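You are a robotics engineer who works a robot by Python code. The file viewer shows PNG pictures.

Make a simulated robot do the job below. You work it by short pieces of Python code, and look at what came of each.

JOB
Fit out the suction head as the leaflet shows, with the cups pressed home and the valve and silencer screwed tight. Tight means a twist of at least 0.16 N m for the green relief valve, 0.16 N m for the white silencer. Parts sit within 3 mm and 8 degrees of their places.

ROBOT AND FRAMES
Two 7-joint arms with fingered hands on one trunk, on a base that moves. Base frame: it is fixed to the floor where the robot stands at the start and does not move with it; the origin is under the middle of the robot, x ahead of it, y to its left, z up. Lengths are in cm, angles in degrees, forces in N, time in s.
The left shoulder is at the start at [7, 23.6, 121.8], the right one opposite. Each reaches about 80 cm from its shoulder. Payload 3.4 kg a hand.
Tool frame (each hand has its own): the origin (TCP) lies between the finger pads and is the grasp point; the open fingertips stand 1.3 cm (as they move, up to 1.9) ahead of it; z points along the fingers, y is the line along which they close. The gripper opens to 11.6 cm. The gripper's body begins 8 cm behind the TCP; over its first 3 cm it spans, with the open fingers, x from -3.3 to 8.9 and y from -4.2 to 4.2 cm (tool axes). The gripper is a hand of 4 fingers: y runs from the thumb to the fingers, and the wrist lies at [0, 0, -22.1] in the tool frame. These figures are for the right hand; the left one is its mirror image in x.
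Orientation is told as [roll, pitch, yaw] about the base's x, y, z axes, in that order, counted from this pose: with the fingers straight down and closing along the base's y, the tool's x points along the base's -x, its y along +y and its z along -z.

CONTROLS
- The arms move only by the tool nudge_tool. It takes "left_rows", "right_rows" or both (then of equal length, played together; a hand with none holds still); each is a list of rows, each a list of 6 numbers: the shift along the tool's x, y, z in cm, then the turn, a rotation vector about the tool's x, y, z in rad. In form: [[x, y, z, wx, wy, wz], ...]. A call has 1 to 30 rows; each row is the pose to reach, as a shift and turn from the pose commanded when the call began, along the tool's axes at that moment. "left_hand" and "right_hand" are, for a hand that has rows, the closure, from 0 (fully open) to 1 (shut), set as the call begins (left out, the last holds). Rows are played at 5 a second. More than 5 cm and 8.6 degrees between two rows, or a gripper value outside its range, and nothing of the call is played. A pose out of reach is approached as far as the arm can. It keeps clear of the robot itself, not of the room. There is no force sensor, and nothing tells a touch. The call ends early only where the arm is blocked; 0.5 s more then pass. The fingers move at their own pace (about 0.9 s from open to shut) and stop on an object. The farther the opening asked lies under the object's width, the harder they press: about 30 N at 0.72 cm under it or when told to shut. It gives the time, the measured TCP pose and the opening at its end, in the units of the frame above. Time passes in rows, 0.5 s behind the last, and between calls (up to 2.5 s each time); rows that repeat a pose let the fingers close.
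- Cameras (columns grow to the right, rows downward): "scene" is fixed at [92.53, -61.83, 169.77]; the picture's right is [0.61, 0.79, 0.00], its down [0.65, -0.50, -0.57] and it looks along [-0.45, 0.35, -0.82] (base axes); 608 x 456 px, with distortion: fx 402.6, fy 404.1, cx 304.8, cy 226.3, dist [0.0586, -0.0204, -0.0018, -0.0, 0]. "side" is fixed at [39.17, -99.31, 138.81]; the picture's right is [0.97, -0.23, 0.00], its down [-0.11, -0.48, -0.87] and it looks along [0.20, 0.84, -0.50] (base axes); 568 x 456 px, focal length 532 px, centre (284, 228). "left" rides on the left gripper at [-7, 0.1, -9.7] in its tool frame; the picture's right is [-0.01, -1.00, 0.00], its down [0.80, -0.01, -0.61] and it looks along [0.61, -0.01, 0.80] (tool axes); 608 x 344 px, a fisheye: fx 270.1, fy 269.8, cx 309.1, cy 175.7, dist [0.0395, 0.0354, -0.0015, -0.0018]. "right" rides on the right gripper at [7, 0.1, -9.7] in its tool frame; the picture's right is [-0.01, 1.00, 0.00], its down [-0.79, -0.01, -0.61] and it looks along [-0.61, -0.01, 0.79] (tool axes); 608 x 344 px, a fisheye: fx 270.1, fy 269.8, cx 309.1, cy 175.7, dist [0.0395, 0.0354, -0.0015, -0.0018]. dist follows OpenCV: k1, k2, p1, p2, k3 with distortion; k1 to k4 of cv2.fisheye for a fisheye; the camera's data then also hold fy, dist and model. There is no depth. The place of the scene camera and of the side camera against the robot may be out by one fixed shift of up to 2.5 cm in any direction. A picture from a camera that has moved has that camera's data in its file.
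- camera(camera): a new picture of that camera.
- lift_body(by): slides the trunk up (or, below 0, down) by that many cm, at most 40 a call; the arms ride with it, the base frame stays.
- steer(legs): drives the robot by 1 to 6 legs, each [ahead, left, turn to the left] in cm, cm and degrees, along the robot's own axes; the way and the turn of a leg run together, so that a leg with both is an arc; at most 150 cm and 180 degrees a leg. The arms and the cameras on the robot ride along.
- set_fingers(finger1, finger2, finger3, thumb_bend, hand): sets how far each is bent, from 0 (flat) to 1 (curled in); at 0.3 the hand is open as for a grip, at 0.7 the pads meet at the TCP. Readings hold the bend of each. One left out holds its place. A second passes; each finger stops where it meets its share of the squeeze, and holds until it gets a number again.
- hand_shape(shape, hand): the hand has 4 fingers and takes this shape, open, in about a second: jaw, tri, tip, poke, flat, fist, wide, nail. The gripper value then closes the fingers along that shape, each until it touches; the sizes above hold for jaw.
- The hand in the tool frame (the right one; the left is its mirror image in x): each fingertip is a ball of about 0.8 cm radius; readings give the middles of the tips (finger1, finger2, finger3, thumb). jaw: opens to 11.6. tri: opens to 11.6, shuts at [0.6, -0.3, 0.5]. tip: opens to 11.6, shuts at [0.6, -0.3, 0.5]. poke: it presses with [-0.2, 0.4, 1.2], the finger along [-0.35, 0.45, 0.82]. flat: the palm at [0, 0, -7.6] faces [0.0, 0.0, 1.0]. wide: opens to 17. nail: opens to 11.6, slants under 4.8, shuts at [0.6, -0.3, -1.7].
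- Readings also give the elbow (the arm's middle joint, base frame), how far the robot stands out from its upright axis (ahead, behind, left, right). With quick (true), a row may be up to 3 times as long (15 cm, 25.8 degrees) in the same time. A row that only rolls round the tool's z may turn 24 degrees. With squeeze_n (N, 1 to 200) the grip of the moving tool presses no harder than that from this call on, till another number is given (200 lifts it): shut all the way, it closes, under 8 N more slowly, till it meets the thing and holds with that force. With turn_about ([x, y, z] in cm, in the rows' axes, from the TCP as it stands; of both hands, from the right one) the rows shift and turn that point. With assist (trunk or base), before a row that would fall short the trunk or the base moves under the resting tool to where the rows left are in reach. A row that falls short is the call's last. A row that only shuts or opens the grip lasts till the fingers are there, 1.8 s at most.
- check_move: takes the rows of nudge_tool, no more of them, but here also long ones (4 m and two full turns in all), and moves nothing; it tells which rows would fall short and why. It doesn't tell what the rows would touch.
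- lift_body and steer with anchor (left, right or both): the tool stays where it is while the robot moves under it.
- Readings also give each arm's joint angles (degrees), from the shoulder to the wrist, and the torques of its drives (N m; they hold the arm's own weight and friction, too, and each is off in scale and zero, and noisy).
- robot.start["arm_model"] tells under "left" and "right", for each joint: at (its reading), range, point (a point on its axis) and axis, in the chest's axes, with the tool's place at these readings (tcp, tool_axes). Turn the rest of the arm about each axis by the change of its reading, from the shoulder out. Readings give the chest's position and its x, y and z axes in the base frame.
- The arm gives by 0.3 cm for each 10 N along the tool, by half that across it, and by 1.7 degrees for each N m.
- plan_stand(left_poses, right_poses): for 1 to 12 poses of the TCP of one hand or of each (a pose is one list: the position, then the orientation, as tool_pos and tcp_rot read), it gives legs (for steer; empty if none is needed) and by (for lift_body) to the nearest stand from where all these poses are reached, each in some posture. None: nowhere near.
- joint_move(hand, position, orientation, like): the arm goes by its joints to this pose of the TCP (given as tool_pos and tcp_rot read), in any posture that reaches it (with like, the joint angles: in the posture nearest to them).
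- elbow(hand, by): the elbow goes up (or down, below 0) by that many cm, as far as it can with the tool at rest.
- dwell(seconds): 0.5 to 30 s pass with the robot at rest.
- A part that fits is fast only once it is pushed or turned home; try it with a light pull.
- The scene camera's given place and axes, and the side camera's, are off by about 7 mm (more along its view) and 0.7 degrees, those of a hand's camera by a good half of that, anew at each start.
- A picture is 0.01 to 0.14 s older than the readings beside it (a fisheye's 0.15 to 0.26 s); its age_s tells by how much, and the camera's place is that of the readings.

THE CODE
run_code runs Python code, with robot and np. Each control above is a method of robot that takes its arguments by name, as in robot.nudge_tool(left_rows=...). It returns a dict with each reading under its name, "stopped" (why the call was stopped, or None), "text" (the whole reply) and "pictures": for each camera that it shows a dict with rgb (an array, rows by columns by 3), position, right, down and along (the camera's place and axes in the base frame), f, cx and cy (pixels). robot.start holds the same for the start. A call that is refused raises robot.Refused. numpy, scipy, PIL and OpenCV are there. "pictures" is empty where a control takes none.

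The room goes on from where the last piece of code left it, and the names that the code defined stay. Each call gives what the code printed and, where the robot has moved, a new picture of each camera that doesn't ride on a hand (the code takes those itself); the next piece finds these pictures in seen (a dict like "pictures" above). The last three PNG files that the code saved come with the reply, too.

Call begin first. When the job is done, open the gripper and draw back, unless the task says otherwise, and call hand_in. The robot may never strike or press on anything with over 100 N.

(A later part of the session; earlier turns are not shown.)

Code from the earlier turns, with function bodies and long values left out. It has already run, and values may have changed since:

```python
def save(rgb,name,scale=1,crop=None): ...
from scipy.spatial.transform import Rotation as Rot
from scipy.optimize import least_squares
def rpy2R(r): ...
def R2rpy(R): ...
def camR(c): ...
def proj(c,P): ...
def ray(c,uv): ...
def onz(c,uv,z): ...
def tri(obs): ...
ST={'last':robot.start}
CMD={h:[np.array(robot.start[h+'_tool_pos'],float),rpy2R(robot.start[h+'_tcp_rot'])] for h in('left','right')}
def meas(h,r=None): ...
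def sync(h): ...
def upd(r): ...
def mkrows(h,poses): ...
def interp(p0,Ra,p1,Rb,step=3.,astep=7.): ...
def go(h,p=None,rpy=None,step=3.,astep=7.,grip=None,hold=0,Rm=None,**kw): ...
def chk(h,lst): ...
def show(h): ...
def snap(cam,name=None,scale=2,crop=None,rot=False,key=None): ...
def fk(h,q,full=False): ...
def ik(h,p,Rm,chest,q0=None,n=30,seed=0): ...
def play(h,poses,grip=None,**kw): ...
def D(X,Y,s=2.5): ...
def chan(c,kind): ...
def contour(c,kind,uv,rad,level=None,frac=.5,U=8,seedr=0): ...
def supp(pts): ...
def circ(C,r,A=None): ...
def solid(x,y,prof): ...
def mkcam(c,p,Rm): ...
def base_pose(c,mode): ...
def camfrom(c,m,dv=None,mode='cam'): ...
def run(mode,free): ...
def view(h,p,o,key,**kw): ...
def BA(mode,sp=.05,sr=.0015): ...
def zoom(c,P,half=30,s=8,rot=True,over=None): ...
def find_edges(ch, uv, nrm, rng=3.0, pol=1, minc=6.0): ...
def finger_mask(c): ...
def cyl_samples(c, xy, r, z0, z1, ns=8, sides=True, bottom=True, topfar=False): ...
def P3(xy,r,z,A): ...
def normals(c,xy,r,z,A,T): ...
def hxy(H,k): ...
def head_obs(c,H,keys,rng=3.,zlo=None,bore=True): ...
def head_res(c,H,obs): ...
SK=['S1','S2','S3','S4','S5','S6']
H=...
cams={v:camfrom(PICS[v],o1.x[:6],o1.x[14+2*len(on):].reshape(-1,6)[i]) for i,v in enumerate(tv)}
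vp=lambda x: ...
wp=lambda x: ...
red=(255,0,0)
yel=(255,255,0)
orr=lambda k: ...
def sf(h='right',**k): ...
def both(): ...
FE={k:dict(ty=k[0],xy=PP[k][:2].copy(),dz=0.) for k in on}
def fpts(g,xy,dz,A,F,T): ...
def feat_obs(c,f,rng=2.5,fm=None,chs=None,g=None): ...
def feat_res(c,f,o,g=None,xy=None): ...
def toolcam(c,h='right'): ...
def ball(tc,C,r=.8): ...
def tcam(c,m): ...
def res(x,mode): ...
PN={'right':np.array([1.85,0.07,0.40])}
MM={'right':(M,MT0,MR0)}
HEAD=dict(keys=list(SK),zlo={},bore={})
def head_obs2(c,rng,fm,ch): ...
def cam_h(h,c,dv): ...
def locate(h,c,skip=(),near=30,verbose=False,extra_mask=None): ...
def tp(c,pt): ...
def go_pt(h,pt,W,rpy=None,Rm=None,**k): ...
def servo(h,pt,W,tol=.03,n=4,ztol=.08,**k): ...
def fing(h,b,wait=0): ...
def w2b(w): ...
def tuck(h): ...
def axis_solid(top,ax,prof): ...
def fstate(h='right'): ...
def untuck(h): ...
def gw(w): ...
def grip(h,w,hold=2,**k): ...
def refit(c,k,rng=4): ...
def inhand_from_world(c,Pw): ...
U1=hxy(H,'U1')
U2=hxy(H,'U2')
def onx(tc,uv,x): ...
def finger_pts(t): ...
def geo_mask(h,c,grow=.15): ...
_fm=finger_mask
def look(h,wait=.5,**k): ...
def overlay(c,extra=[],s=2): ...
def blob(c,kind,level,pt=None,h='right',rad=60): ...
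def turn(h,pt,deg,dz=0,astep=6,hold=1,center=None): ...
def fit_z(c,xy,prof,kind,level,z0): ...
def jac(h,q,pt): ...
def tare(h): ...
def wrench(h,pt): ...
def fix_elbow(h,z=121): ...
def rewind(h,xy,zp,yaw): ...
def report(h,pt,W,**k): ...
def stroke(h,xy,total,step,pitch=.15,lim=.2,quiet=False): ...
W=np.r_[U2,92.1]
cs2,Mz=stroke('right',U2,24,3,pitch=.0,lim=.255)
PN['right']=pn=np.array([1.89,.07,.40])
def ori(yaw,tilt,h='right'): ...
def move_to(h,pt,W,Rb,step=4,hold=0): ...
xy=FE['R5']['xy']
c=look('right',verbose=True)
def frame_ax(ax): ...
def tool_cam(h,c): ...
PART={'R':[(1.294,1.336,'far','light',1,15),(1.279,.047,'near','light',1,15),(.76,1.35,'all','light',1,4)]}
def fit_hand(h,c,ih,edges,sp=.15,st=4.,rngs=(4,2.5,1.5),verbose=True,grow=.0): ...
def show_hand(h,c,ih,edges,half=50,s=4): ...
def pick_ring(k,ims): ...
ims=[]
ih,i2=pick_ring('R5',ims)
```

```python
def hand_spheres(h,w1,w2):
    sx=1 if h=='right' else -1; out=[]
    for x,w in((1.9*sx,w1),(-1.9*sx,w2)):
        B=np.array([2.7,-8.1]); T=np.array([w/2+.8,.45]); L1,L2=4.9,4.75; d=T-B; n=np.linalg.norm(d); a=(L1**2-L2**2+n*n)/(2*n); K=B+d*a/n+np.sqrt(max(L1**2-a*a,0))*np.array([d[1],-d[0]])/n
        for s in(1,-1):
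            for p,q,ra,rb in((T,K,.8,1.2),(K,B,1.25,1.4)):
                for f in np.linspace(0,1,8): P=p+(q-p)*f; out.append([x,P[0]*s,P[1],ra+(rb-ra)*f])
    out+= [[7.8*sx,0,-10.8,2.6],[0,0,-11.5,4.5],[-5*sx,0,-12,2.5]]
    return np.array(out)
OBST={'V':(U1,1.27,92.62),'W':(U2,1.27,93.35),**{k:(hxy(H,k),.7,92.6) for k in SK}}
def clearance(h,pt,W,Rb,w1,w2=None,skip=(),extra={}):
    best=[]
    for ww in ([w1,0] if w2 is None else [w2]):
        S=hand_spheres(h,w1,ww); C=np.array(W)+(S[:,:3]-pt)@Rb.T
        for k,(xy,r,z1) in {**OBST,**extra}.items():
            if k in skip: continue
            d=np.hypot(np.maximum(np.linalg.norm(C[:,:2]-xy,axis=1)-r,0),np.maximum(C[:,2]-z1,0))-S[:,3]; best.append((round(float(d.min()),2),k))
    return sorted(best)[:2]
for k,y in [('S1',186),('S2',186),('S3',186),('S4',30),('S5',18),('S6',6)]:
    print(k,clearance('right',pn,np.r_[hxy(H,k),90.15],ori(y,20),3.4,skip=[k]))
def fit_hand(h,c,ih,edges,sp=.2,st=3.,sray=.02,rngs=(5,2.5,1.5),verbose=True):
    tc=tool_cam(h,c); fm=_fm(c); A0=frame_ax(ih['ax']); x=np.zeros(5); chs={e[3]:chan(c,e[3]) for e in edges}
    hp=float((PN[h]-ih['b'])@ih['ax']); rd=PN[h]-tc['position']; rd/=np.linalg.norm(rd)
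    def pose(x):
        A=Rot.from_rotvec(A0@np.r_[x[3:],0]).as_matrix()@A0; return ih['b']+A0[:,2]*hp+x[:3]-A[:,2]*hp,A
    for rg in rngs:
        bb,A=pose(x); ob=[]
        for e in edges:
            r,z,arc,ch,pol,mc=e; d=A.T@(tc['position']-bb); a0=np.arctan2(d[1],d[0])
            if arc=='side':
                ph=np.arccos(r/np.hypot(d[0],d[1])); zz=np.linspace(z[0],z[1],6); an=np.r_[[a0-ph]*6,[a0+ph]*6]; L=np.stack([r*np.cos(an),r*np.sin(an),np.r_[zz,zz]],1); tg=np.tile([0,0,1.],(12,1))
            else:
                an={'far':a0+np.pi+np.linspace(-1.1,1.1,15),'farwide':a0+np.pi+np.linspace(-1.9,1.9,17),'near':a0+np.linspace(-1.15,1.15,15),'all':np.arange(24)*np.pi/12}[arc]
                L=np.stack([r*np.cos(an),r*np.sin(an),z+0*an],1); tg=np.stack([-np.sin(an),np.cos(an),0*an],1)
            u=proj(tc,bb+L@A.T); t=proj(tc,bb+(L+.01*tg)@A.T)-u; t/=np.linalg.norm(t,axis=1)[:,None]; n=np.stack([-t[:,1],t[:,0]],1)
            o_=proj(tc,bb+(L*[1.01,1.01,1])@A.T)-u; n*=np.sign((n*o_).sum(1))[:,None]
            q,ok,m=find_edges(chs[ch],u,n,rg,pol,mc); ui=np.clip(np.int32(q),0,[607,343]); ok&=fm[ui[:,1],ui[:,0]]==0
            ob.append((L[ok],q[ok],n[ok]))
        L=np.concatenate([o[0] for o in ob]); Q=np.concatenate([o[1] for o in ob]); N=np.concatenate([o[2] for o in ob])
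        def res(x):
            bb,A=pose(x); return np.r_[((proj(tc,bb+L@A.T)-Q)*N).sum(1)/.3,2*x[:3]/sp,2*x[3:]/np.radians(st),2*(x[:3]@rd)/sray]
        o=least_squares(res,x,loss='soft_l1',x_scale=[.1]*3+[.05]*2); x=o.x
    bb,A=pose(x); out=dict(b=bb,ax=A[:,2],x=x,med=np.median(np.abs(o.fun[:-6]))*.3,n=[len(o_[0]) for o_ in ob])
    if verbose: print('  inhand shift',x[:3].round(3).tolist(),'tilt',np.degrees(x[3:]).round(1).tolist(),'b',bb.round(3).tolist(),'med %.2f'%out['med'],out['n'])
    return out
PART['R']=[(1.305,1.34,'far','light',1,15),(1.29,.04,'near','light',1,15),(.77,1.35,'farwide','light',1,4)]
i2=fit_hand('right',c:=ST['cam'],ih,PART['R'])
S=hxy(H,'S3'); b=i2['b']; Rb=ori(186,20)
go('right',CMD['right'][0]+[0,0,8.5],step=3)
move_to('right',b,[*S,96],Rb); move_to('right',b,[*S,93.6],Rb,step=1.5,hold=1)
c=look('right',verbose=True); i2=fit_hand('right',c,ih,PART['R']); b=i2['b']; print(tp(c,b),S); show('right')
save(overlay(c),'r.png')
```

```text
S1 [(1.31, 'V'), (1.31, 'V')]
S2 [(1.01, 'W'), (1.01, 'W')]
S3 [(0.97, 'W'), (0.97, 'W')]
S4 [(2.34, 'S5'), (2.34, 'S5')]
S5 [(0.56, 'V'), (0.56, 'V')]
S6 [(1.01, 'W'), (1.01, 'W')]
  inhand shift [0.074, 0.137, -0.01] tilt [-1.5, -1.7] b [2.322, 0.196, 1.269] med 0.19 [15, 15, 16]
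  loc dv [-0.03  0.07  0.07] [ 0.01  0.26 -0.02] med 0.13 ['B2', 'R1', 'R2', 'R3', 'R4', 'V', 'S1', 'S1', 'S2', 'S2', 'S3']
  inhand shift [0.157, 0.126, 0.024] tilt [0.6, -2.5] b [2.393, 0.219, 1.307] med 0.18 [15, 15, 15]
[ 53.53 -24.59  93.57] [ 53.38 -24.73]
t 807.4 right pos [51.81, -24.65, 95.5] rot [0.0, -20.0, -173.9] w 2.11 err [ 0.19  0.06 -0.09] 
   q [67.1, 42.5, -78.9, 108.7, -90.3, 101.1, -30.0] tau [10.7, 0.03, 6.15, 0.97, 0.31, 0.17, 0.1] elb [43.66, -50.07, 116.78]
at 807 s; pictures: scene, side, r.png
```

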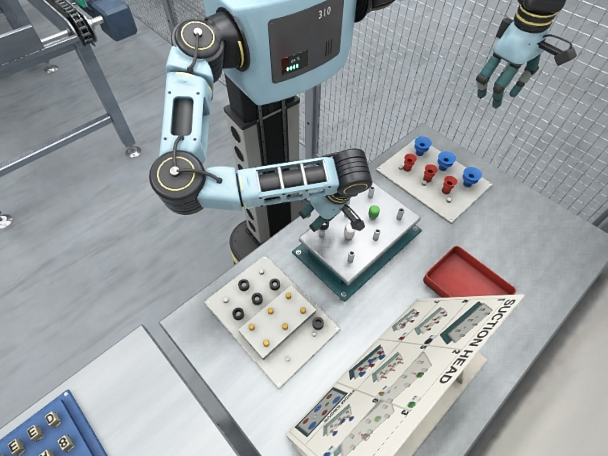

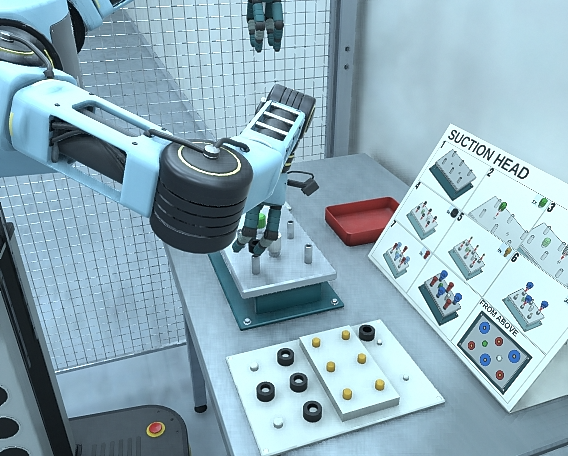

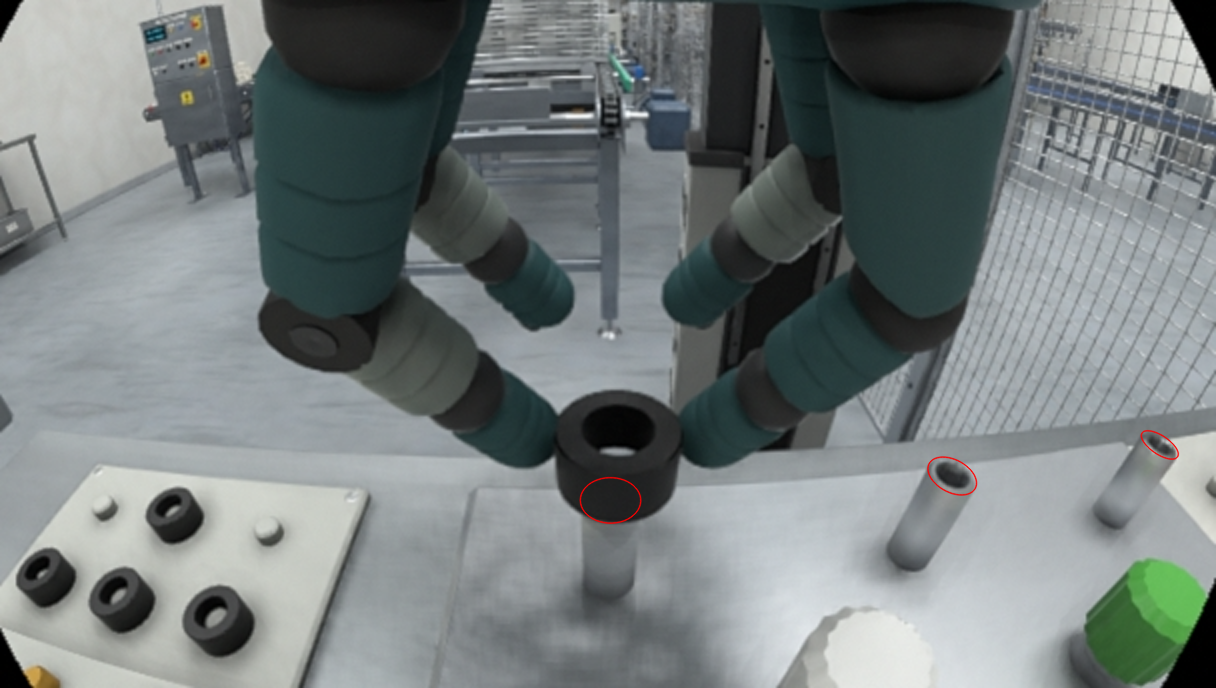

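```python
import inspect
def fit_hand(h,c,ih,edges,sp=.2,st=3.,sv=.04,rngs=(6,3,1.5),verbose=True,x0=None):
    tc=tool_cam(h,c); fm=_fm(c); A0=frame_ax(ih['ax']); x=np.zeros(5) if x0 is None else x0.copy(); chs={e[3]:chan(c,e[3]) for e in edges}
    hp=float((PN[h]-ih['b'])@ih['ax'])
    def pose(x):
        A=Rot.from_rotvec(A0@np.r_[x[3:],0]).as_matrix()@A0; return ih['b']+A0[:,2]*hp+A0@x[:3]-A[:,2]*hp,A
    for rg in rngs:
        bb,A=pose(x); ob=[]
        for e in edges:
            r,z,arc,ch,pol,mc=e; d=A.T@(tc['position']-bb); a0=np.arctan2(d[1],d[0])
            if arc=='side':
                ph=np.arccos(r/np.hypot(d[0],d[1])); zz=np.linspace(z[0],z[1],6); an=np.r_[[a0-ph]*6,[a0+ph]*6]; L=np.stack([r*np.cos(an),r*np.sin(an),np.r_[zz,zz]],1); tg=np.tile([0,0,1.],(12,1))
            else:
                an={'far':a0+np.pi+np.linspace(-1.1,1.1,15),'farwide':a0+np.pi+np.linspace(-1.9,1.9,17),'near':a0+np.linspace(-1.15,1.15,15),'all':np.arange(24)*np.pi/12}[arc]
                L=np.stack([r*np.cos(an),r*np.sin(an),z+0*an],1); tg=np.stack([-np.sin(an),np.cos(an),0*an],1)
            u=proj(tc,bb+L@A.T); t=proj(tc,bb+(L+.01*tg)@A.T)-u; t/=np.linalg.norm(t,axis=1)[:,None]; n=np.stack([-t[:,1],t[:,0]],1)
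            o_=proj(tc,bb+(L*[1.01,1.01,1])@A.T)-u; n*=np.sign((n*o_).sum(1))[:,None]
            q,ok,m=find_edges(chs[ch],u,n,rg,pol,mc); ui=np.clip(np.int32(q),0,[607,343]); ok&=fm[ui[:,1],ui[:,0]]==0
            ob.append((L[ok],q[ok],n[ok]))
        L=np.concatenate([o[0] for o in ob]); Q=np.concatenate([o[1] for o in ob]); N=np.concatenate([o[2] for o in ob])
        def res(x):
            bb,A=pose(x); return np.r_[((proj(tc,bb+L@A.T)-Q)*N).sum(1)/.3,2*x[:2]/sp,2*x[2]/sv,2*x[3:]/np.radians(st)]
        o=least_squares(res,x,loss='soft_l1',x_scale=[.1]*3+[.05]*2); x=o.x
    bb,A=pose(x); out=dict(b=bb,ax=A[:,2],x=x,med=np.median(np.abs(o.fun[:-5]))*.3,n=[len(o_[0]) for o_ in ob],ih=ih)
    if verbose: print('  inhand (fwd,y,up)',x[:3].round(2).tolist(),'tilt',np.degrees(x[3:]).round(1).tolist(),'med %.2f'%out['med'],out['n'])
    return out
for sv in(1,.04): i2=fit_hand('right',c,ih,PART['R'],sv=sv)
def align(h,ih,edges,W,tol=.05,n=4,ztol=.12,x0=None,**k):
    for i in range(n+1):
        c=look(h,wait=0.5); it=fit_hand(h,c,ih,edges,x0=x0,**k); x0=it['x']; e=np.array(W)-tp(c,it['b'])
        print('  align err',e.round(3).tolist(),'med %.2f'%c['med'],len(c['used']))
        if (np.linalg.norm(e[:2])<tol and abs(e[2])<ztol) or i==n: return c,it
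        if np.linalg.norm(e[:2])>.7: raise RuntimeError('align error too large')
        go(h,CMD[h][0]+e,hold=0,step=.6)
def lower(h,it,edges,W,steps,fmax=4.,fit=True):
    for dz in steps:
        go(h,CMD[h][0]-[0,0,dz],hold=0,step=.3); c=look(h)
        if fit: it=fit_hand(h,c,it['ih'],edges,x0=it['x'],verbose=False)
        P=tp(c,it['b']); F,Mz,Ft=wrench(h,it['b']); cm=CMD[h][0]+CMD[h][1]@it['b']
        print('  cmdz %.2f z %.2f dxy %s F %s x %s tilt %s'%(cm[2],P[2],(P[:2]-W[:2]).round(2).tolist(),F.round(1).tolist(),it['x'][:3].round(2).tolist(),np.degrees(it['x'][3:]).round(1).tolist()))
        if F[2]<-fmax or np.linalg.norm(F[:2])>fmax+2: return c,it,False
    return c,it,True
W=np.r_[S,92.9]
go('right',CMD['right'][0]+W-tp(c,i2['b']),step=.7)
c,it=align('right',ih,PART['R'],W,x0=i2['x']); tare('right'); ims=[show_hand('right',c,it,PART['R'])]
c,it,ok=lower('right',it,PART['R'],W,[.35,.25,.3]); ims.append(show_hand('right',c,it,PART['R'])); print(ok)
save(np.hstack(ims),'d.png',1.5)
```

```text
inhand (fwd,y,up) [-0.18, 0.14, -0.03] tilt [-0.2, -1.4] med 0.13 [15, 15, 16]
  inhand (fwd,y,up) [-0.19, 0.14, -0.02] tilt [-0.4, -1.2] med 0.15 [15, 15, 16]
  inhand (fwd,y,up) [-0.19, 0.13, -0.02] tilt [-0.2, -1.0] med 0.14 [15, 15, 16]
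  align err [-0.01, 0.005, -0.024] med 0.13 10
  cmdz 92.53 z 92.60 dxy [-0.01, -0.06] F [-0.0, 0.1, -0.3] x [-0.19, 0.14, -0.01] tilt [-0.7, -1.0]
  cmdz 92.28 z 92.32 dxy [0.07, -0.04] F [0.0, 0.2, -0.4] x [-0.19, 0.14, -0.02] tilt [-0.3, -0.9]
  cmdz 91.98 z 92.05 dxy [0.04, -0.04] F [-0.1, 0.1, -0.3] x [-0.19, 0.14, -0.02] tilt [-0.4, -0.9]
True
at 813 s; pictures: scene, side, d.png
```

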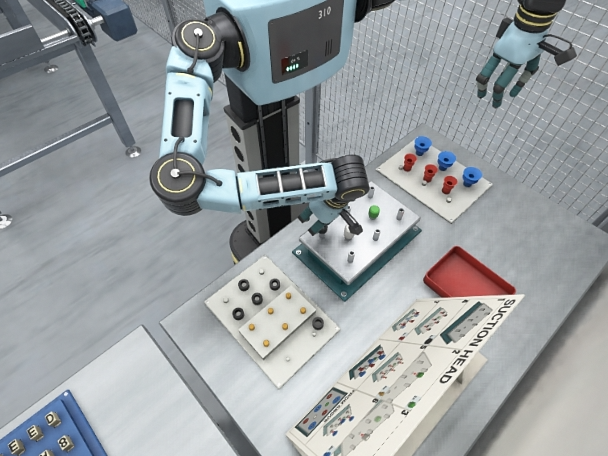

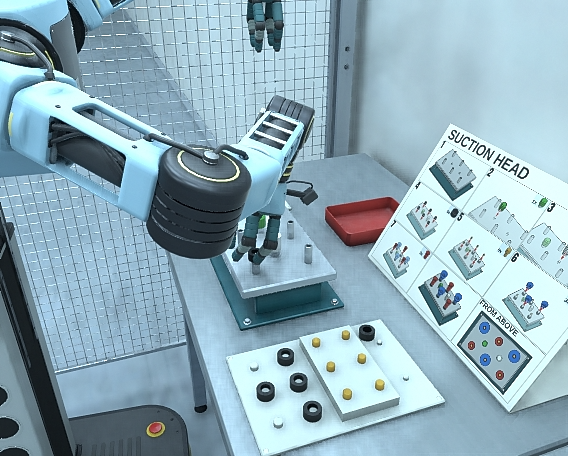

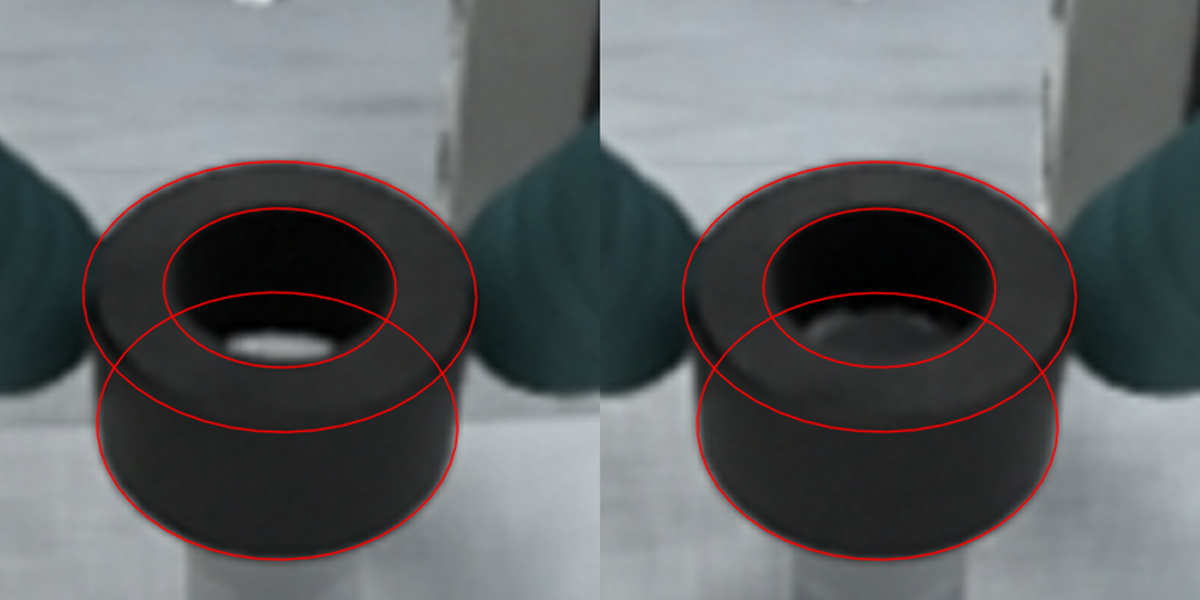

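```python
c,it,ok=lower('right',it,PART['R'],W,[.9,.9,.6],fit=False)
z=tp(c,it['b'])[2]
c,it,ok=lower('right',it,PART['R'],W,[z-89.22],fit=False)
grip('right',3.4,hold=3); c=look('right'); ims=[zoom(c,np.r_[S,90],60,4,over=[(circ(np.r_[S,89.17+z],1.3),red) for z in(0,1.34)])]
go('right',CMD['right'][0]+[0,0,7],step=1.5,hold=1); c=look('right')
ims.append(zoom(c,np.r_[S,90],60,4,over=[(circ(np.r_[S,89.17+z],1.3),red) for z in(0,1.34)]))
save(np.hstack(ims),'d.png')
```

```text
cmdz 91.08 z 91.12 dxy [-0.03, -0.03] F [-0.0, 0.1, -0.4] x [-0.19, 0.14, -0.02] tilt [-0.4, -0.9]
  cmdz 90.18 z 90.19 dxy [0.01, -0.04] F [-0.0, 0.1, -0.3] x [-0.19, 0.14, -0.02] tilt [-0.4, -0.9]
  cmdz 89.58 z 89.61 dxy [0.01, -0.07] F [-0.0, 0.0, -0.6] x [-0.19, 0.14, -0.02] tilt [-0.4, -0.9]
  cmdz 89.18 z 89.25 dxy [0.01, 0.01] F [0.0, 0.1, -1.2] x [-0.19, 0.14, -0.02] tilt [-0.4, -0.9]
at 822 s; pictures: scene, side, d.png
```

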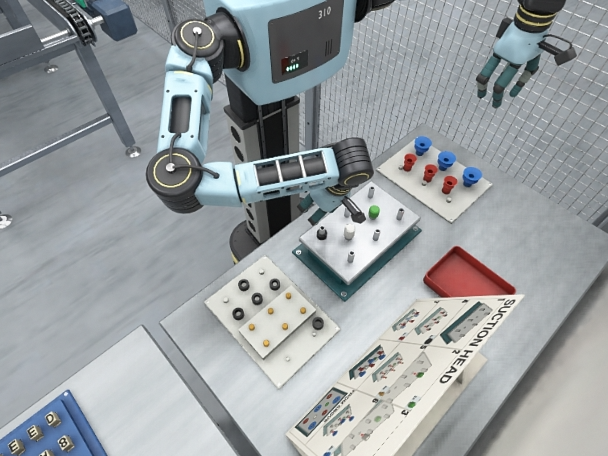

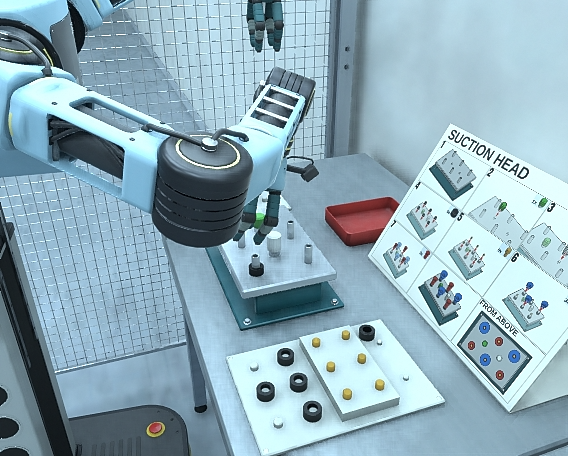

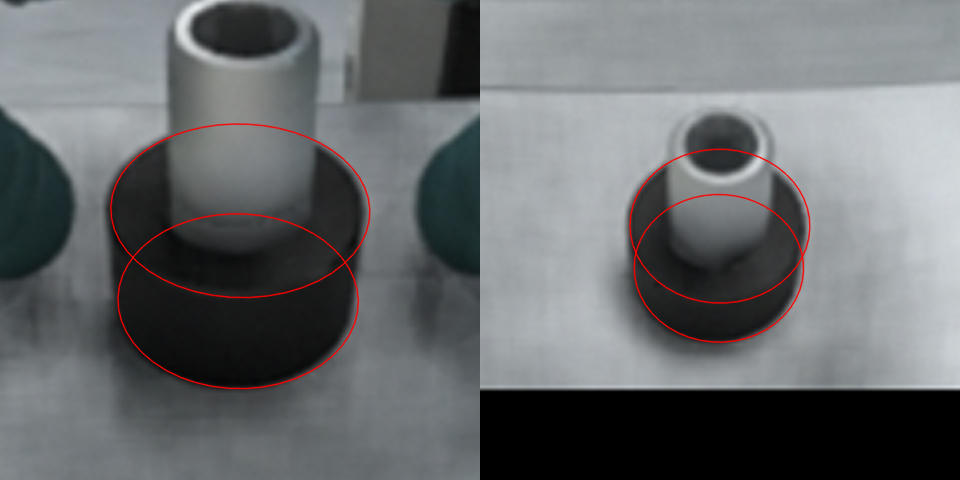

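```python
def reg_ring(k):
    FE['r'+k]=dict(ty='R',xy=hxy(H,k).copy(),dz=89.17-83.0,top=False); HEAD['zlo'][k]=90.6
    refit(look('right',wait=0,skip=['r'+k]),'r'+k,3)
reg_ring('S3')
print('peg',tri([(cams['t3'],D(645,546)),(cams['t2'],D(633,388)),(cams['t12'],D(497,316,2))]))
def travel(h,pt,W,Rb,zsafe=97.,via_yaw=None,tilt=20):
    P=CMD[h][0]+CMD[h][1]@pt
    if P[2]<zsafe-.05: go(h,CMD[h][0]+[0,0,zsafe-P[2]],step=3)
    P=CMD[h][0]+CMD[h][1]@pt; T=np.r_[W[:2],max(zsafe,W[2])]
    if via_yaw is not None: move_to(h,pt,(P+T)/2,ori(via_yaw,tilt,h),step=3)
    move_to(h,pt,T,Rb,step=3); fix_elbow(h,120)
    move_to(h,pt,W,Rb,step=2.5,hold=1)
def do_ring(k,s,ypick,yput,via1=None,via2=None,wopen=3.7):
    h='right'; ims=[]; grip(h,wopen,hold=0)
    travel(h,pn,np.r_[FE[k]['xy'],86.5],ori(ypick,20),via_yaw=via1); c=look(h); refit(c,k)
    ih,i2=pick_ring(k,ims); S=hxy(H,s)
    travel(h,i2['b'],np.r_[S,93.6],ori(yput,20),zsafe=96,via_yaw=via2)
    c=look(h); it=fit_hand(h,c,ih,PART['R'],x0=i2['x']); W=np.r_[S,92.9]
    go(h,CMD[h][0]+W-tp(c,it['b']),step=.7)
    c,it=align(h,ih,PART['R'],W,x0=it['x']); tare(h); ims.append(show_hand(h,c,it,PART['R']))
    c,it,ok=lower(h,it,PART['R'],W,[.35,.25,.3])
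    if ok: c,it,ok=lower(h,it,PART['R'],W,[.9,.9,.6],fit=False)
    if ok: c,it,ok=lower(h,it,PART['R'],W,[tp(c,it['b'])[2]-89.23],fit=False,fmax=6)
    if not ok:
        ST['it']=it; save(np.hstack(ims),'d.png'); save(overlay(c),'r.png'); raise RuntimeError('force while lowering')
    grip(h,3.4,hold=3); go(h,CMD[h][0]+[0,0,5],step=1.5,hold=2); reg_ring(s); c=ST['cam']
    ims.append(zoom(c,np.r_[S,90],50,4,over=[(circ(np.r_[FE['r'+s]['xy'],89.17+z],1.3),red) for z in(0,1.34)])); return np.hstack(ims[2:])
save(do_ring('R4','S2',186,186),'d.png')
```

```text
refit rS3 [53.451, -24.788] moved [0.068, -0.062] med 0.09
peg (array([ 70.32, -39.97,  83.4 ]), [array([ 0.1, -0. ]), array([-0.1,  0. ]), array([ 0., -0.])])
  refit R4 [50.525, -46.229] moved [0.019, 0.005] med 0.13
  servo err [-0.023, -0.029, 0.041] med 0.13 4
  inhand (fwd,y,up) [-0.01, -0.0, -0.0] tilt [-0.1, -0.9] med 0.13 [15, 13, 15]
   w 2.26 [0.63, 0.65, 0.65, 0.61] [1.89, 1.86, 0.45] [1.85, -2.02, 0.48] tau [7.44, 3.84, 5.58, 0.62, 0.18, 0.28, 0.1]
  F [-0.19 -0.03  1.16]
  inhand (fwd,y,up) [0.13, -0.08, 0.01] tilt [-0.2, -0.7] med 0.14 [15, 8, 15]
   w 2.17 [0.63, 0.66, 0.66, 0.62] [1.83, 1.75, 0.48] [1.82, -1.92, 0.44] tau [7.26, 3.47, 5.88, 0.48, 0.2, 0.28, 0.1]
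  inhand (fwd,y,up) [0.17, -0.07, -0.0] tilt [0.4, -0.8] med 0.13 [15, 15, 16]
  inhand (fwd,y,up) [0.22, -0.04, -0.01] tilt [-3.2, -0.7] med 0.15 [9, 15, 15]
  inhand (fwd,y,up) [0.25, -0.08, -0.0] tilt [-2.6, -1.1] med 0.16 [6, 15, 16]
  align err [0.045, -0.056, -0.032] med 0.14 7
  inhand (fwd,y,up) [0.26, -0.07, -0.01] tilt [-2.3, -0.3] med 0.16 [9, 15, 16]
  align err [-0.015, -0.007, 0.011] med 0.22 7
  cmdz 92.50 z 92.51 dxy [-0.01, 0.03] F [0.0, 0.0, 0.0] x [0.29, -0.06, -0.01] tilt [-2.7, -0.6]
  cmdz 92.25 z 92.27 dxy [0.01, 0.01] F [0.0, 0.1, 0.0] x [0.3, -0.03, -0.0] tilt [-3.1, -0.2]
  cmdz 91.94 z 91.97 dxy [0.01, -0.0] F [-0.2, -0.4, 0.1] x [0.3, -0.08, -0.02] tilt [-4.3, 2.2]
  cmdz 91.04 z 91.02 dxy [0.04, 0.07] F [-0.4, -0.1, -0.1] x [0.3, -0.08, -0.02] tilt [-4.3, 2.2]
  cmdz 90.14 z 90.13 dxy [0.02, 0.03] F [-0.8, -0.4, -0.1] x [0.3, -0.08, -0.02] tilt [-4.3, 2.2]
  cmdz 89.54 z 89.56 dxy [0.04, 0.04] F [-0.2, -0.2, -0.2] x [0.3, -0.08, -0.02] tilt [-4.3, 2.2]
  cmdz 89.21 z 89.19 dxy [0.05, 0.07] F [-0.0, -0.1, -1.0] x [0.3, -0.08, -0.02] tilt [-4.3, 2.2]
  refit rS2 [52.335, -15.822] moved [-0.052, -0.051] med 0.12
at 858 s; pictures: scene, side, d.png
```

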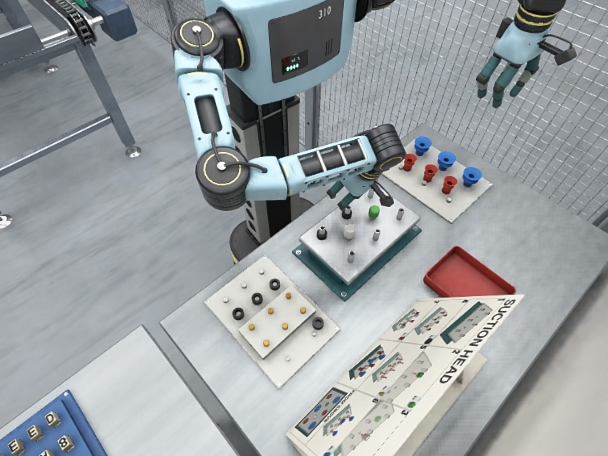

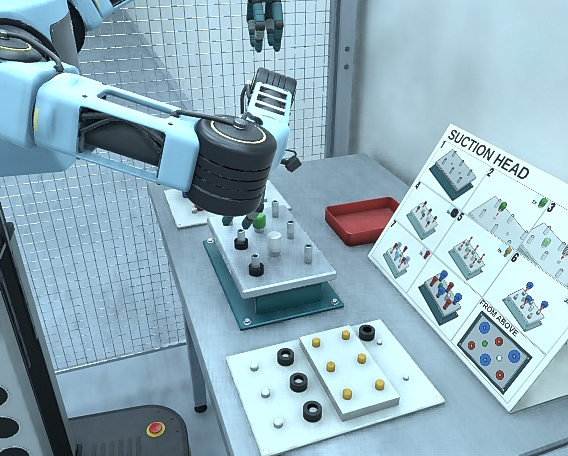

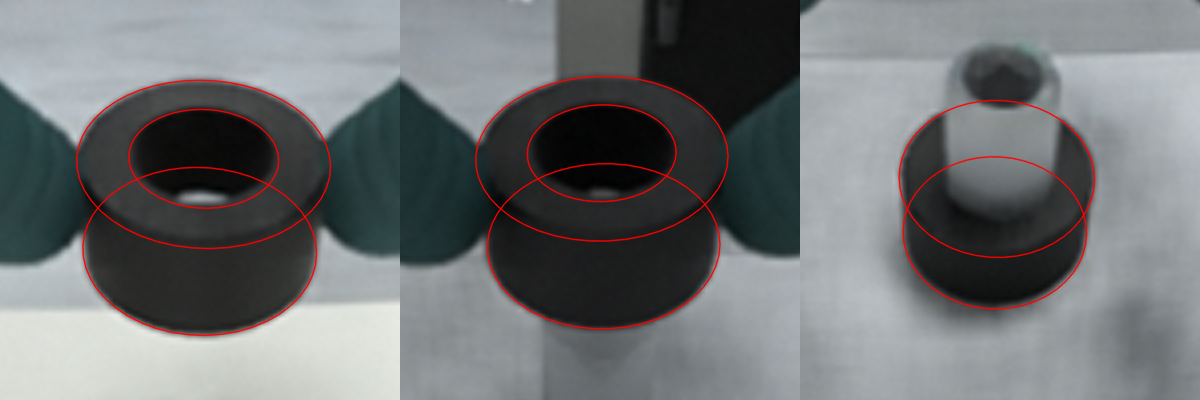

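```python
a=do_ring('R1','S1',186,186); save(a,'d.png')
a2=do_ring('R3','S6',186,6,via2=96); save(np.vstack([a,a2]),'d.png')
```

```text
refit R1 [54.868, -40.174] moved [0.011, -0.004] med 0.13
  servo err [0.015, -0.04, -0.001] med 0.33 5
  inhand (fwd,y,up) [0.02, 0.02, -0.01] tilt [-1.3, -0.7] med 0.19 [15, 13, 16]
   w 2.15 [0.62, 0.63, 0.64, 0.63] [1.87, 2.07, 0.52] [1.82, -1.87, 0.54] tau [9.22, 2.46, 5.74, 0.66, 0.21, 0.24, 0.1]
  F [-0.21  0.21  1.47]
  inhand (fwd,y,up) [0.07, 0.03, 0.01] tilt [-0.3, -1.8] med 0.20 [15, 8, 15]
   w 2.25 [0.62, 0.64, 0.66, 0.62] [1.94, 2.03, 0.56] [1.75, -1.92, 0.4] tau [9.41, 1.66, 6.05, 0.46, 0.2, 0.26, 0.09]
  inhand (fwd,y,up) [0.1, 0.0, 0.01] tilt [-0.3, -1.8] med 0.13 [15, 15, 15]
  inhand (fwd,y,up) [0.12, 0.0, 0.01] tilt [-0.3, -3.2] med 0.15 [3, 15, 15]
  inhand (fwd,y,up) [0.14, 0.0, 0.02] tilt [0.7, -2.6] med 0.12 [3, 15, 16]
  align err [0.012, 0.001, -0.032] med 0.18 5
  cmdz 92.60 z 92.58 dxy [0.03, -0.06] F [-0.1, -0.1, -0.4] x [0.13, -0.02, 0.0] tilt [2.5, -2.4]
  cmdz 92.36 z 92.30 dxy [-0.05, -0.01] F [-0.1, -0.1, -0.4] x [0.16, 0.02, 0.01] tilt [-0.2, -2.7]
  cmdz 92.08 z 92.04 dxy [-0.03, -0.06] F [-0.2, -0.1, -0.8] x [0.16, -0.01, 0.03] tilt [1.1, -3.3]
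  cmdz 91.18 z 91.13 dxy [-0.06, -0.02] F [-0.4, -0.1, -0.5] x [0.16, -0.01, 0.03] tilt [1.1, -3.3]
  cmdz 90.28 z 90.15 dxy [-0.03, -0.08] F [-0.1, -0.1, -0.3] x [0.16, -0.01, 0.03] tilt [1.1, -3.3]
  cmdz 89.68 z 89.58 dxy [-0.05, -0.07] F [-0.2, -0.1, -0.6] x [0.16, -0.01, 0.03] tilt [1.1, -3.3]
  cmdz 89.32 z 89.40 dxy [0.01, -0.07] F [-0.5, -0.4, -0.6] x [0.16, -0.01, 0.03] tilt [1.1, -3.3]
  refit rS1 [51.342, -6.864] moved [-0.048, -0.048] med 0.03
  refit R3 [55.965, -51.115] moved [0.009, 0.004] med 0.13
  servo err [-0.077, -0.024, -0.069] med 0.28 5
  servo err [-0.002, 0.04, 0.027] med 0.21 4
  inhand (fwd,y,up) [0.02, -0.01, -0.01] tilt [0.8, -0.4] med 0.14 [15, 11, 16]
   w 2.36 [0.62, 0.65, 0.65, 0.62] [1.89, 1.96, 0.49] [1.81, -1.91, 0.45] tau [9.18, 3.51, 5.79, -0.06, 0.13, 0.3, 0.12]
  F [-0.1  -0.06  1.05]
  inhand (fwd,y,up) [0.08, 0.02, 0.07] tilt [-0.1, -1.8] med 0.21 [14, 5, 16]
   w 2.27 [0.62, 0.65, 0.64, 0.62] [1.89, 1.96, 0.49] [1.77, -2.0, 0.44] tau [8.75, 2.58, 6.06, -0.2, 0.16, 0.29, 0.09]
  inhand (fwd,y,up) [0.09, -0.01, 0.01] tilt [0.0, -1.8] med 0.15 [14, 15, 15]
  inhand (fwd,y,up) [0.09, 0.05, 0.01] tilt [0.4, -0.2] med 0.22 [14, 11, 16]
  inhand (fwd,y,up) [0.08, 0.04, 0.01] tilt [0.3, -1.1] med 0.19 [14, 15, 13]
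  align err [-0.031, 0.102, -0.018] med 0.14 9
  inhand (fwd,y,up) [0.08, 0.01, 0.02] tilt [0.9, -0.8] med 0.18 [15, 15, 14]
  align err [0.032, -0.033, 0.026] med 0.14 10
  cmdz 92.52 z 92.58 dxy [-0.1, 0.04] F [-0.2, -0.0, 0.1] x [0.07, 0.01, 0.04] tilt [1.7, -1.0]
  cmdz 92.24 z 92.29 dxy [-0.03, -0.01] F [-0.2, -0.0, -0.0] x [0.07, 0.0, 0.01] tilt [3.4, -1.7]
  cmdz 91.96 z 91.96 dxy [-0.0, 0.04] F [-0.2, 0.0, 0.1] x [0.06, 0.04, 0.03] tilt [0.3, -3.8]
  cmdz 91.06 z 91.09 dxy [-0.06, 0.03] F [-0.6, 0.1, 0.4] x [0.06, 0.04, 0.03] tilt [0.3, -3.8]
  cmdz 90.16 z 90.15 dxy [-0.03, 0.03] F [-0.2, 0.0, 0.1] x [0.06, 0.04, 0.03] tilt [0.3, -3.8]
  cmdz 89.56 z 89.55 dxy [-0.01, 0.03] F [-0.2, -0.0, 0.2] x [0.06, 0.04, 0.03] tilt [0.3, -3.8]
  cmdz 89.24 z 89.23 dxy [-0.01, 0.07] F [-0.1, 0.3, -0.0] x [0.06, 0.04, 0.03] tilt [0.3, -3.8]
  refit rS6 [62.907, -23.625] moved [-0.031, 0.038] med 0.11
at 935 s; pictures: scene, side, d.png
```

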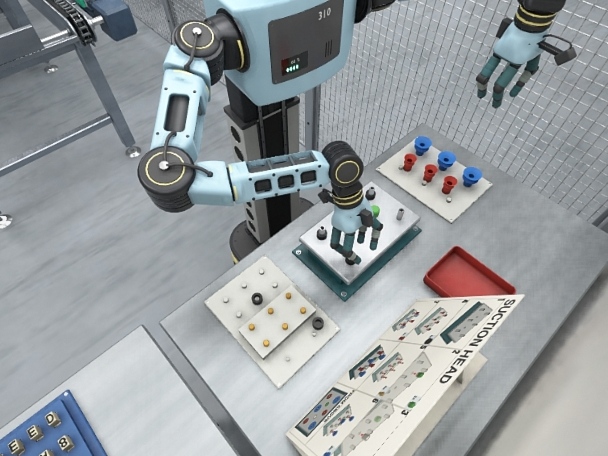

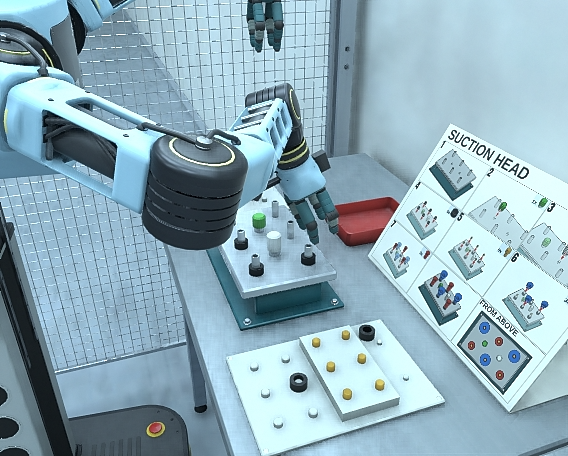

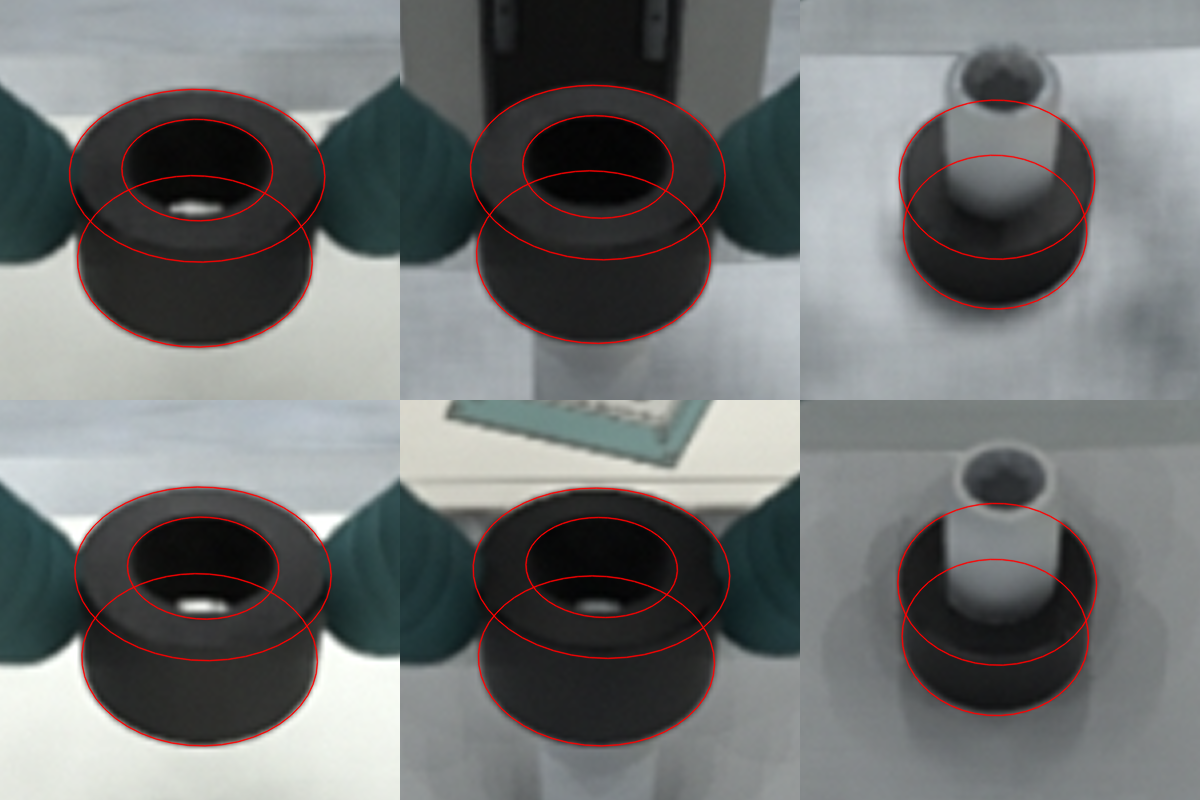

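```python
PN['right']=pn=np.array([1.915,.07,.39])
a=do_ring('R2','S5',186,18,via1=96,via2=100); save(a,'d.png'); show('right')
ex={'peg':(np.array([70.32,-39.97]),.35,83.5),**{k:(FE[k]['xy'],.6,85.6) for k in FE if k[0]=='B'}}
print(clearance('right',pn,np.r_[FE['R6']['xy'],83.95],ori(2,20),3.5,extra=ex))
a2=do_ring('R6','S4',2,32,wopen=3.5); save(np.vstack([a,a2]),'d.png'); show('right')
```

```text
refit R2 [55.468, -45.626] moved [0.007, 0.003] med 0.13
  servo err [-0.029, 0.009, 0.002] med 0.25 4
  inhand (fwd,y,up) [0.01, 0.0, -0.02] tilt [-0.1, -0.7] med 0.21 [15, 11, 15]
   w 2.2 [0.62, 0.64, 0.64, 0.62] [1.92, 1.98, 0.49] [1.73, -1.94, 0.44] tau [9.28, 2.84, 5.81, 0.34, 0.17, 0.26, 0.1]
  F [-0.15  0.15  1.18]
  inhand (fwd,y,up) [0.07, 0.12, 0.02] tilt [-0.5, -1.9] med 0.16 [15, 8, 15]
   w 2.2 [0.62, 0.66, 0.66, 0.62] [1.94, 1.9, 0.4] [1.85, -1.91, 0.47] tau [9.05, 2.07, 6.12, 0.16, 0.19, 0.29, 0.1]
  inhand (fwd,y,up) [0.07, 0.1, 0.05] tilt [-0.8, -1.0] med 0.15 [14, 15, 15]
  inhand (fwd,y,up) [0.14, 0.08, 0.03] tilt [2.3, -0.5] med 0.25 [11, 10, 14]
  inhand (fwd,y,up) [0.12, 0.08, 0.02] tilt [3.4, -1.1] med 0.16 [9, 15, 15]
  align err [0.022, -0.077, -0.025] med 0.14 7
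  inhand (fwd,y,up) [0.13, 0.09, 0.01] tilt [2.3, -0.9] med 0.18 [9, 15, 14]
  align err [-0.118, 0.027, -0.063] med 0.13 6
  inhand (fwd,y,up) [0.13, 0.1, 0.01] tilt [1.3, -0.9] med 0.14 [9, 15, 13]
  align err [0.058, 0.026, 0.001] med 0.14 6
  inhand (fwd,y,up) [0.12, 0.09, 0.01] tilt [2.5, -0.9] med 0.18 [9, 15, 14]
  align err [0.067, 0.013, -0.011] med 0.14 6
  inhand (fwd,y,up) [0.11, 0.08, 0.03] tilt [4.0, -0.9] med 0.18 [8, 15, 14]
  align err [-0.033, -0.051, 0.014] med 0.13 6
  cmdz 92.53 z 92.49 dxy [0.06, 0.02] F [0.2, 0.0, -0.4] x [0.12, 0.08, 0.01] tilt [4.1, 1.0]
  cmdz 92.29 z 92.34 dxy [-0.03, 0.02] F [0.9, 0.3, -1.8] x [0.1, 0.07, 0.02] tilt [3.9, 3.5]
  cmdz 91.99 z 91.96 dxy [-0.09, -0.04] F [0.6, -0.2, -0.5] x [0.08, 0.12, 0.01] tilt [1.7, 8.2]
  cmdz 91.09 z 91.08 dxy [-0.14, -0.04] F [1.3, -0.1, -0.9] x [0.08, 0.12, 0.01] tilt [1.7, 8.2]
  cmdz 90.19 z 90.17 dxy [-0.12, -0.03] F [0.1, 0.1, -0.4] x [0.08, 0.12, 0.01] tilt [1.7, 8.2]
  cmdz 89.59 z 89.55 dxy [-0.14, -0.02] F [-0.1, 0.1, -0.2] x [0.08, 0.12, 0.01] tilt [1.7, 8.2]
  cmdz 89.27 z 89.27 dxy [-0.08, -0.06] F [0.2, -0.0, -0.4] x [0.08, 0.12, 0.01] tilt [1.7, 8.2]
  refit rS5 [61.937, -14.757] moved [-0.004, -0.049] med 0.12
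t 978.4 right pos [63.51, -14.52, 96.17] rot [0.0, -20.1, 17.9] w 3.47 err [ 0.23 -0.15 -0.1 ] 
   q [72.8, 32.1, -85.5, 110.2, -123.0, 80.3, 150.8] tau [11.77, -1.11, 6.63, 0.63, -0.11, -0.04, 0.06] elb [46.4, -45.84, 117.69]
[(0.35, 'peg'), (0.35, 'peg')]
  refit R6 [68.847, -37.852] moved [-0.007, -0.003] med 0.14
  servo err [0.125, 0.012, -0.066] med 0.58 4
  servo err [-0.055, 0.057, 0.051] med 0.20 4
  servo err [0.006, -0.059, 0.02] med 0.23 4
  inhand (fwd,y,up) [0.31, -0.02, -0.23] tilt [0.1, 0.2] med 0.13 [15, 4, 17]
   w 1.95 [0.62, 0.64, 0.65, 0.63] [1.94, 1.96, 0.51] [1.78, -1.94, 0.53] tau [10.68, 2.1, 6.0, 0.77, -0.03, -0.14, 0.09]
  F [-0.84  0.25  0.6 ]
  inhand (fwd,y,up) [0.6, -0.16, -0.56] tilt [-1.4, 1.3] med 0.09 [15, 6, 17]
   w 2.09 [0.62, 0.63, 0.64, 0.63] [1.9, 1.96, 0.51] [1.78, -1.94, 0.53] tau [10.47, 1.79, 6.6, 0.6, -0.12, -0.15, 0.1]
  inhand (fwd,y,up) [0.23, -0.1, -0.34] tilt [-0.1, -0.1] med 0.17 [15, 15, 16]
  inhand (fwd,y,up) [0.21, -0.09, -0.32] tilt [-3.1, 0.1] med 0.20 [8, 11, 14]
  inhand (fwd,y,up) [0.18, -0.09, -0.28] tilt [-5.4, 0.4] med 0.12 [7, 15, 14]
  align err [-0.058, 0.102, -0.033] med 0.13 2
  inhand (fwd,y,up) [0.18, -0.09, -0.28] tilt [-5.5, 0.1] med 0.14 [7, 15, 13]
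  align err [0.081, -0.046, -0.014] med 0.19 2
  inhand (fwd,y,up) [0.18, -0.09, -0.28] tilt [-5.4, 0.2] med 0.11 [7, 15, 14]
  align err [-0.092, 0.019, -0.019] med 0.11 2
  inhand (fwd,y,up) [0.2, -0.1, -0.3] tilt [-5.0, -0.2] med 0.15 [7, 15, 15]
  align err [0.093, -0.046, 0.06] med 0.16 2
  inhand (fwd,y,up) [0.19, -0.09, -0.28] tilt [-5.3, 0.1] med 0.12 [7, 15, 14]
  align err [-0.057, 0.006, -0.025] med 0.13 2
  cmdz 92.62 z 92.57 dxy [0.04, -0.05] F [0.2, 0.1, -0.5] x [0.18, -0.09, -0.28] tilt [-5.9, 0.1]
  cmdz 92.37 z 92.28 dxy [-0.0, -0.07] F [0.0, 0.0, 0.2] x [0.18, -0.09, -0.28] tilt [-5.4, 1.1]
  cmdz 92.07 z 91.98 dxy [-0.06, -0.08] F [-0.1, 0.2, 0.2] x [0.15, -0.1, -0.29] tilt [-5.4, 4.2]
  cmdz 91.17 z 91.16 dxy [-0.04, -0.06] F [0.2, 0.3, -0.2] x [0.15, -0.1, -0.29] tilt [-5.4, 4.2]
  cmdz 90.27 z 90.27 dxy [-0.06, -0.08] F [-0.0, -0.0, 0.0] x [0.15, -0.1, -0.29] tilt [-5.4, 4.2]
  cmdz 89.67 z 89.64 dxy [-0.03, -0.05] F [0.2, 0.2, -0.1] x [0.15, -0.1, -0.29] tilt [-5.4, 4.2]
  cmdz 89.26 z 89.26 dxy [-0.1, -0.06] F [-0.2, 0.2, -0.8] x [0.15, -0.1, -0.29] tilt [-5.4, 4.2]
  refit rS4 [61.07, -5.679] moved [0.125, 0.073] med 0.23
t 1017.8 right pos [62.52, -4.92, 96.22] rot [0.1, -19.7, 32.1] w 3.33 err [ 0.24  0.01 -0.02] 
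   q [72.9, 16.5, -85.9, 99.4, -121.7, 79.1, 141.1] tau [12.3, -2.01, 6.85, 0.74, -0.1, -0.03, 0.06] elb [48.71, -38.81, 117.13]
at 1018 s; pictures: scene, side, d.png
```

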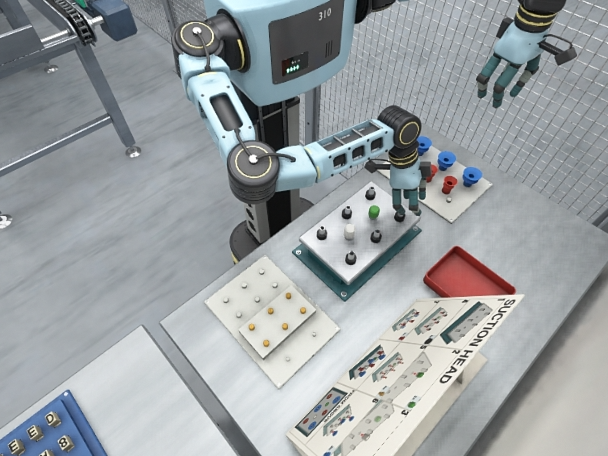

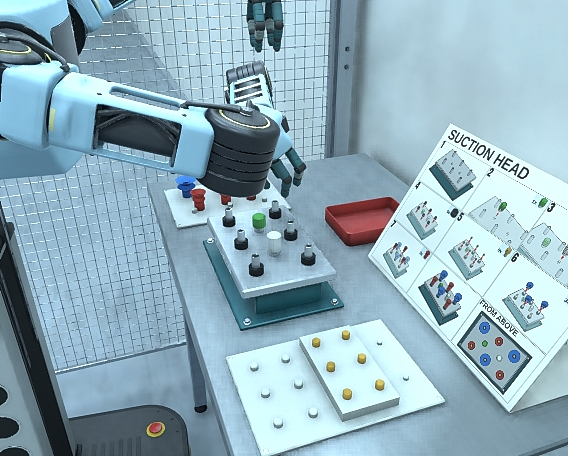

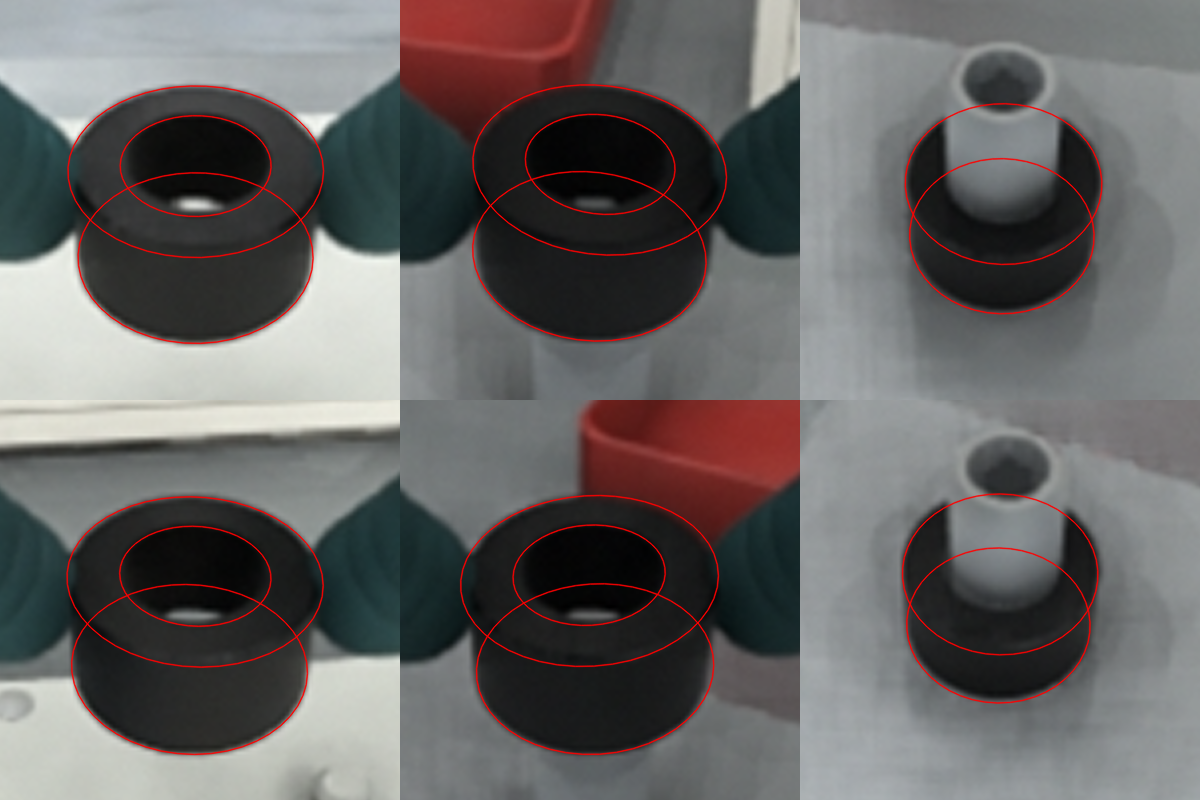

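```python
h='right'
travel(h,pn,np.r_[57.5,-19,98],ori(96,4)); c=look(h,verbose=True)
for k in SK: refit(c,'r'+k,2.5)
save(overlay(c,[(circ(np.r_[FE['r'+k]['xy'],89.17+z],1.3),yel) for k in SK for z in(0,1.34)]),'r.png')
grip(h,2.4,hold=0)
travel(h,pn,np.r_[FE['B1']['xy'],88],ori(96,4)); c=look(h,verbose=True); refit(c,'B1'); show(h); fstate()
save(c['rgb'][::-1,::-1],'r2.png',2)
```

```text
loc dv [-0.02  0.13 -0.03] [ 0.01 -0.    0.02] med 0.12 ['V', 'rS2', 'rS5']
refit failed rS1
  refit rS2 [52.306, -15.805] moved [-0.029, 0.017] med 0.01
refit failed rS3
refit failed rS4
  refit rS5 [61.946, -14.755] moved [0.009, 0.002] med 0.06
refit failed rS6
  loc dv [-0.    0.1   0.01] [ 0.07 -0.01  0.  ] med 0.25 ['B1', 'B4', 'rS3', 'rS6']
  refit B1 [59.828, -39.628] moved [0.014, -0.001] med 0.36
t 1028.1 right pos [59.87, -37.77, 88.46] rot [0.1, -4.0, 96.3] w 2.42 err [ 0.18 -0.02 -0.06] 
   q [70.9, 63.9, -92.0, 104.9, -100.2, 71.4, 35.8] tau [9.57, 1.92, 6.3, 0.6, 0.08, 0.03, 0.11] elb [36.67, -57.07, 119.9]
   w 2.42 [0.62, 0.62, 0.62, 0.62] [1.91, 1.96, 0.53] [1.83, -1.96, 0.46] tau [9.57, 1.92, 6.3, 0.6, 0.08, 0.03, 0.11]
at 1028 s; pictures: scene, side, r.png, r2.png
```

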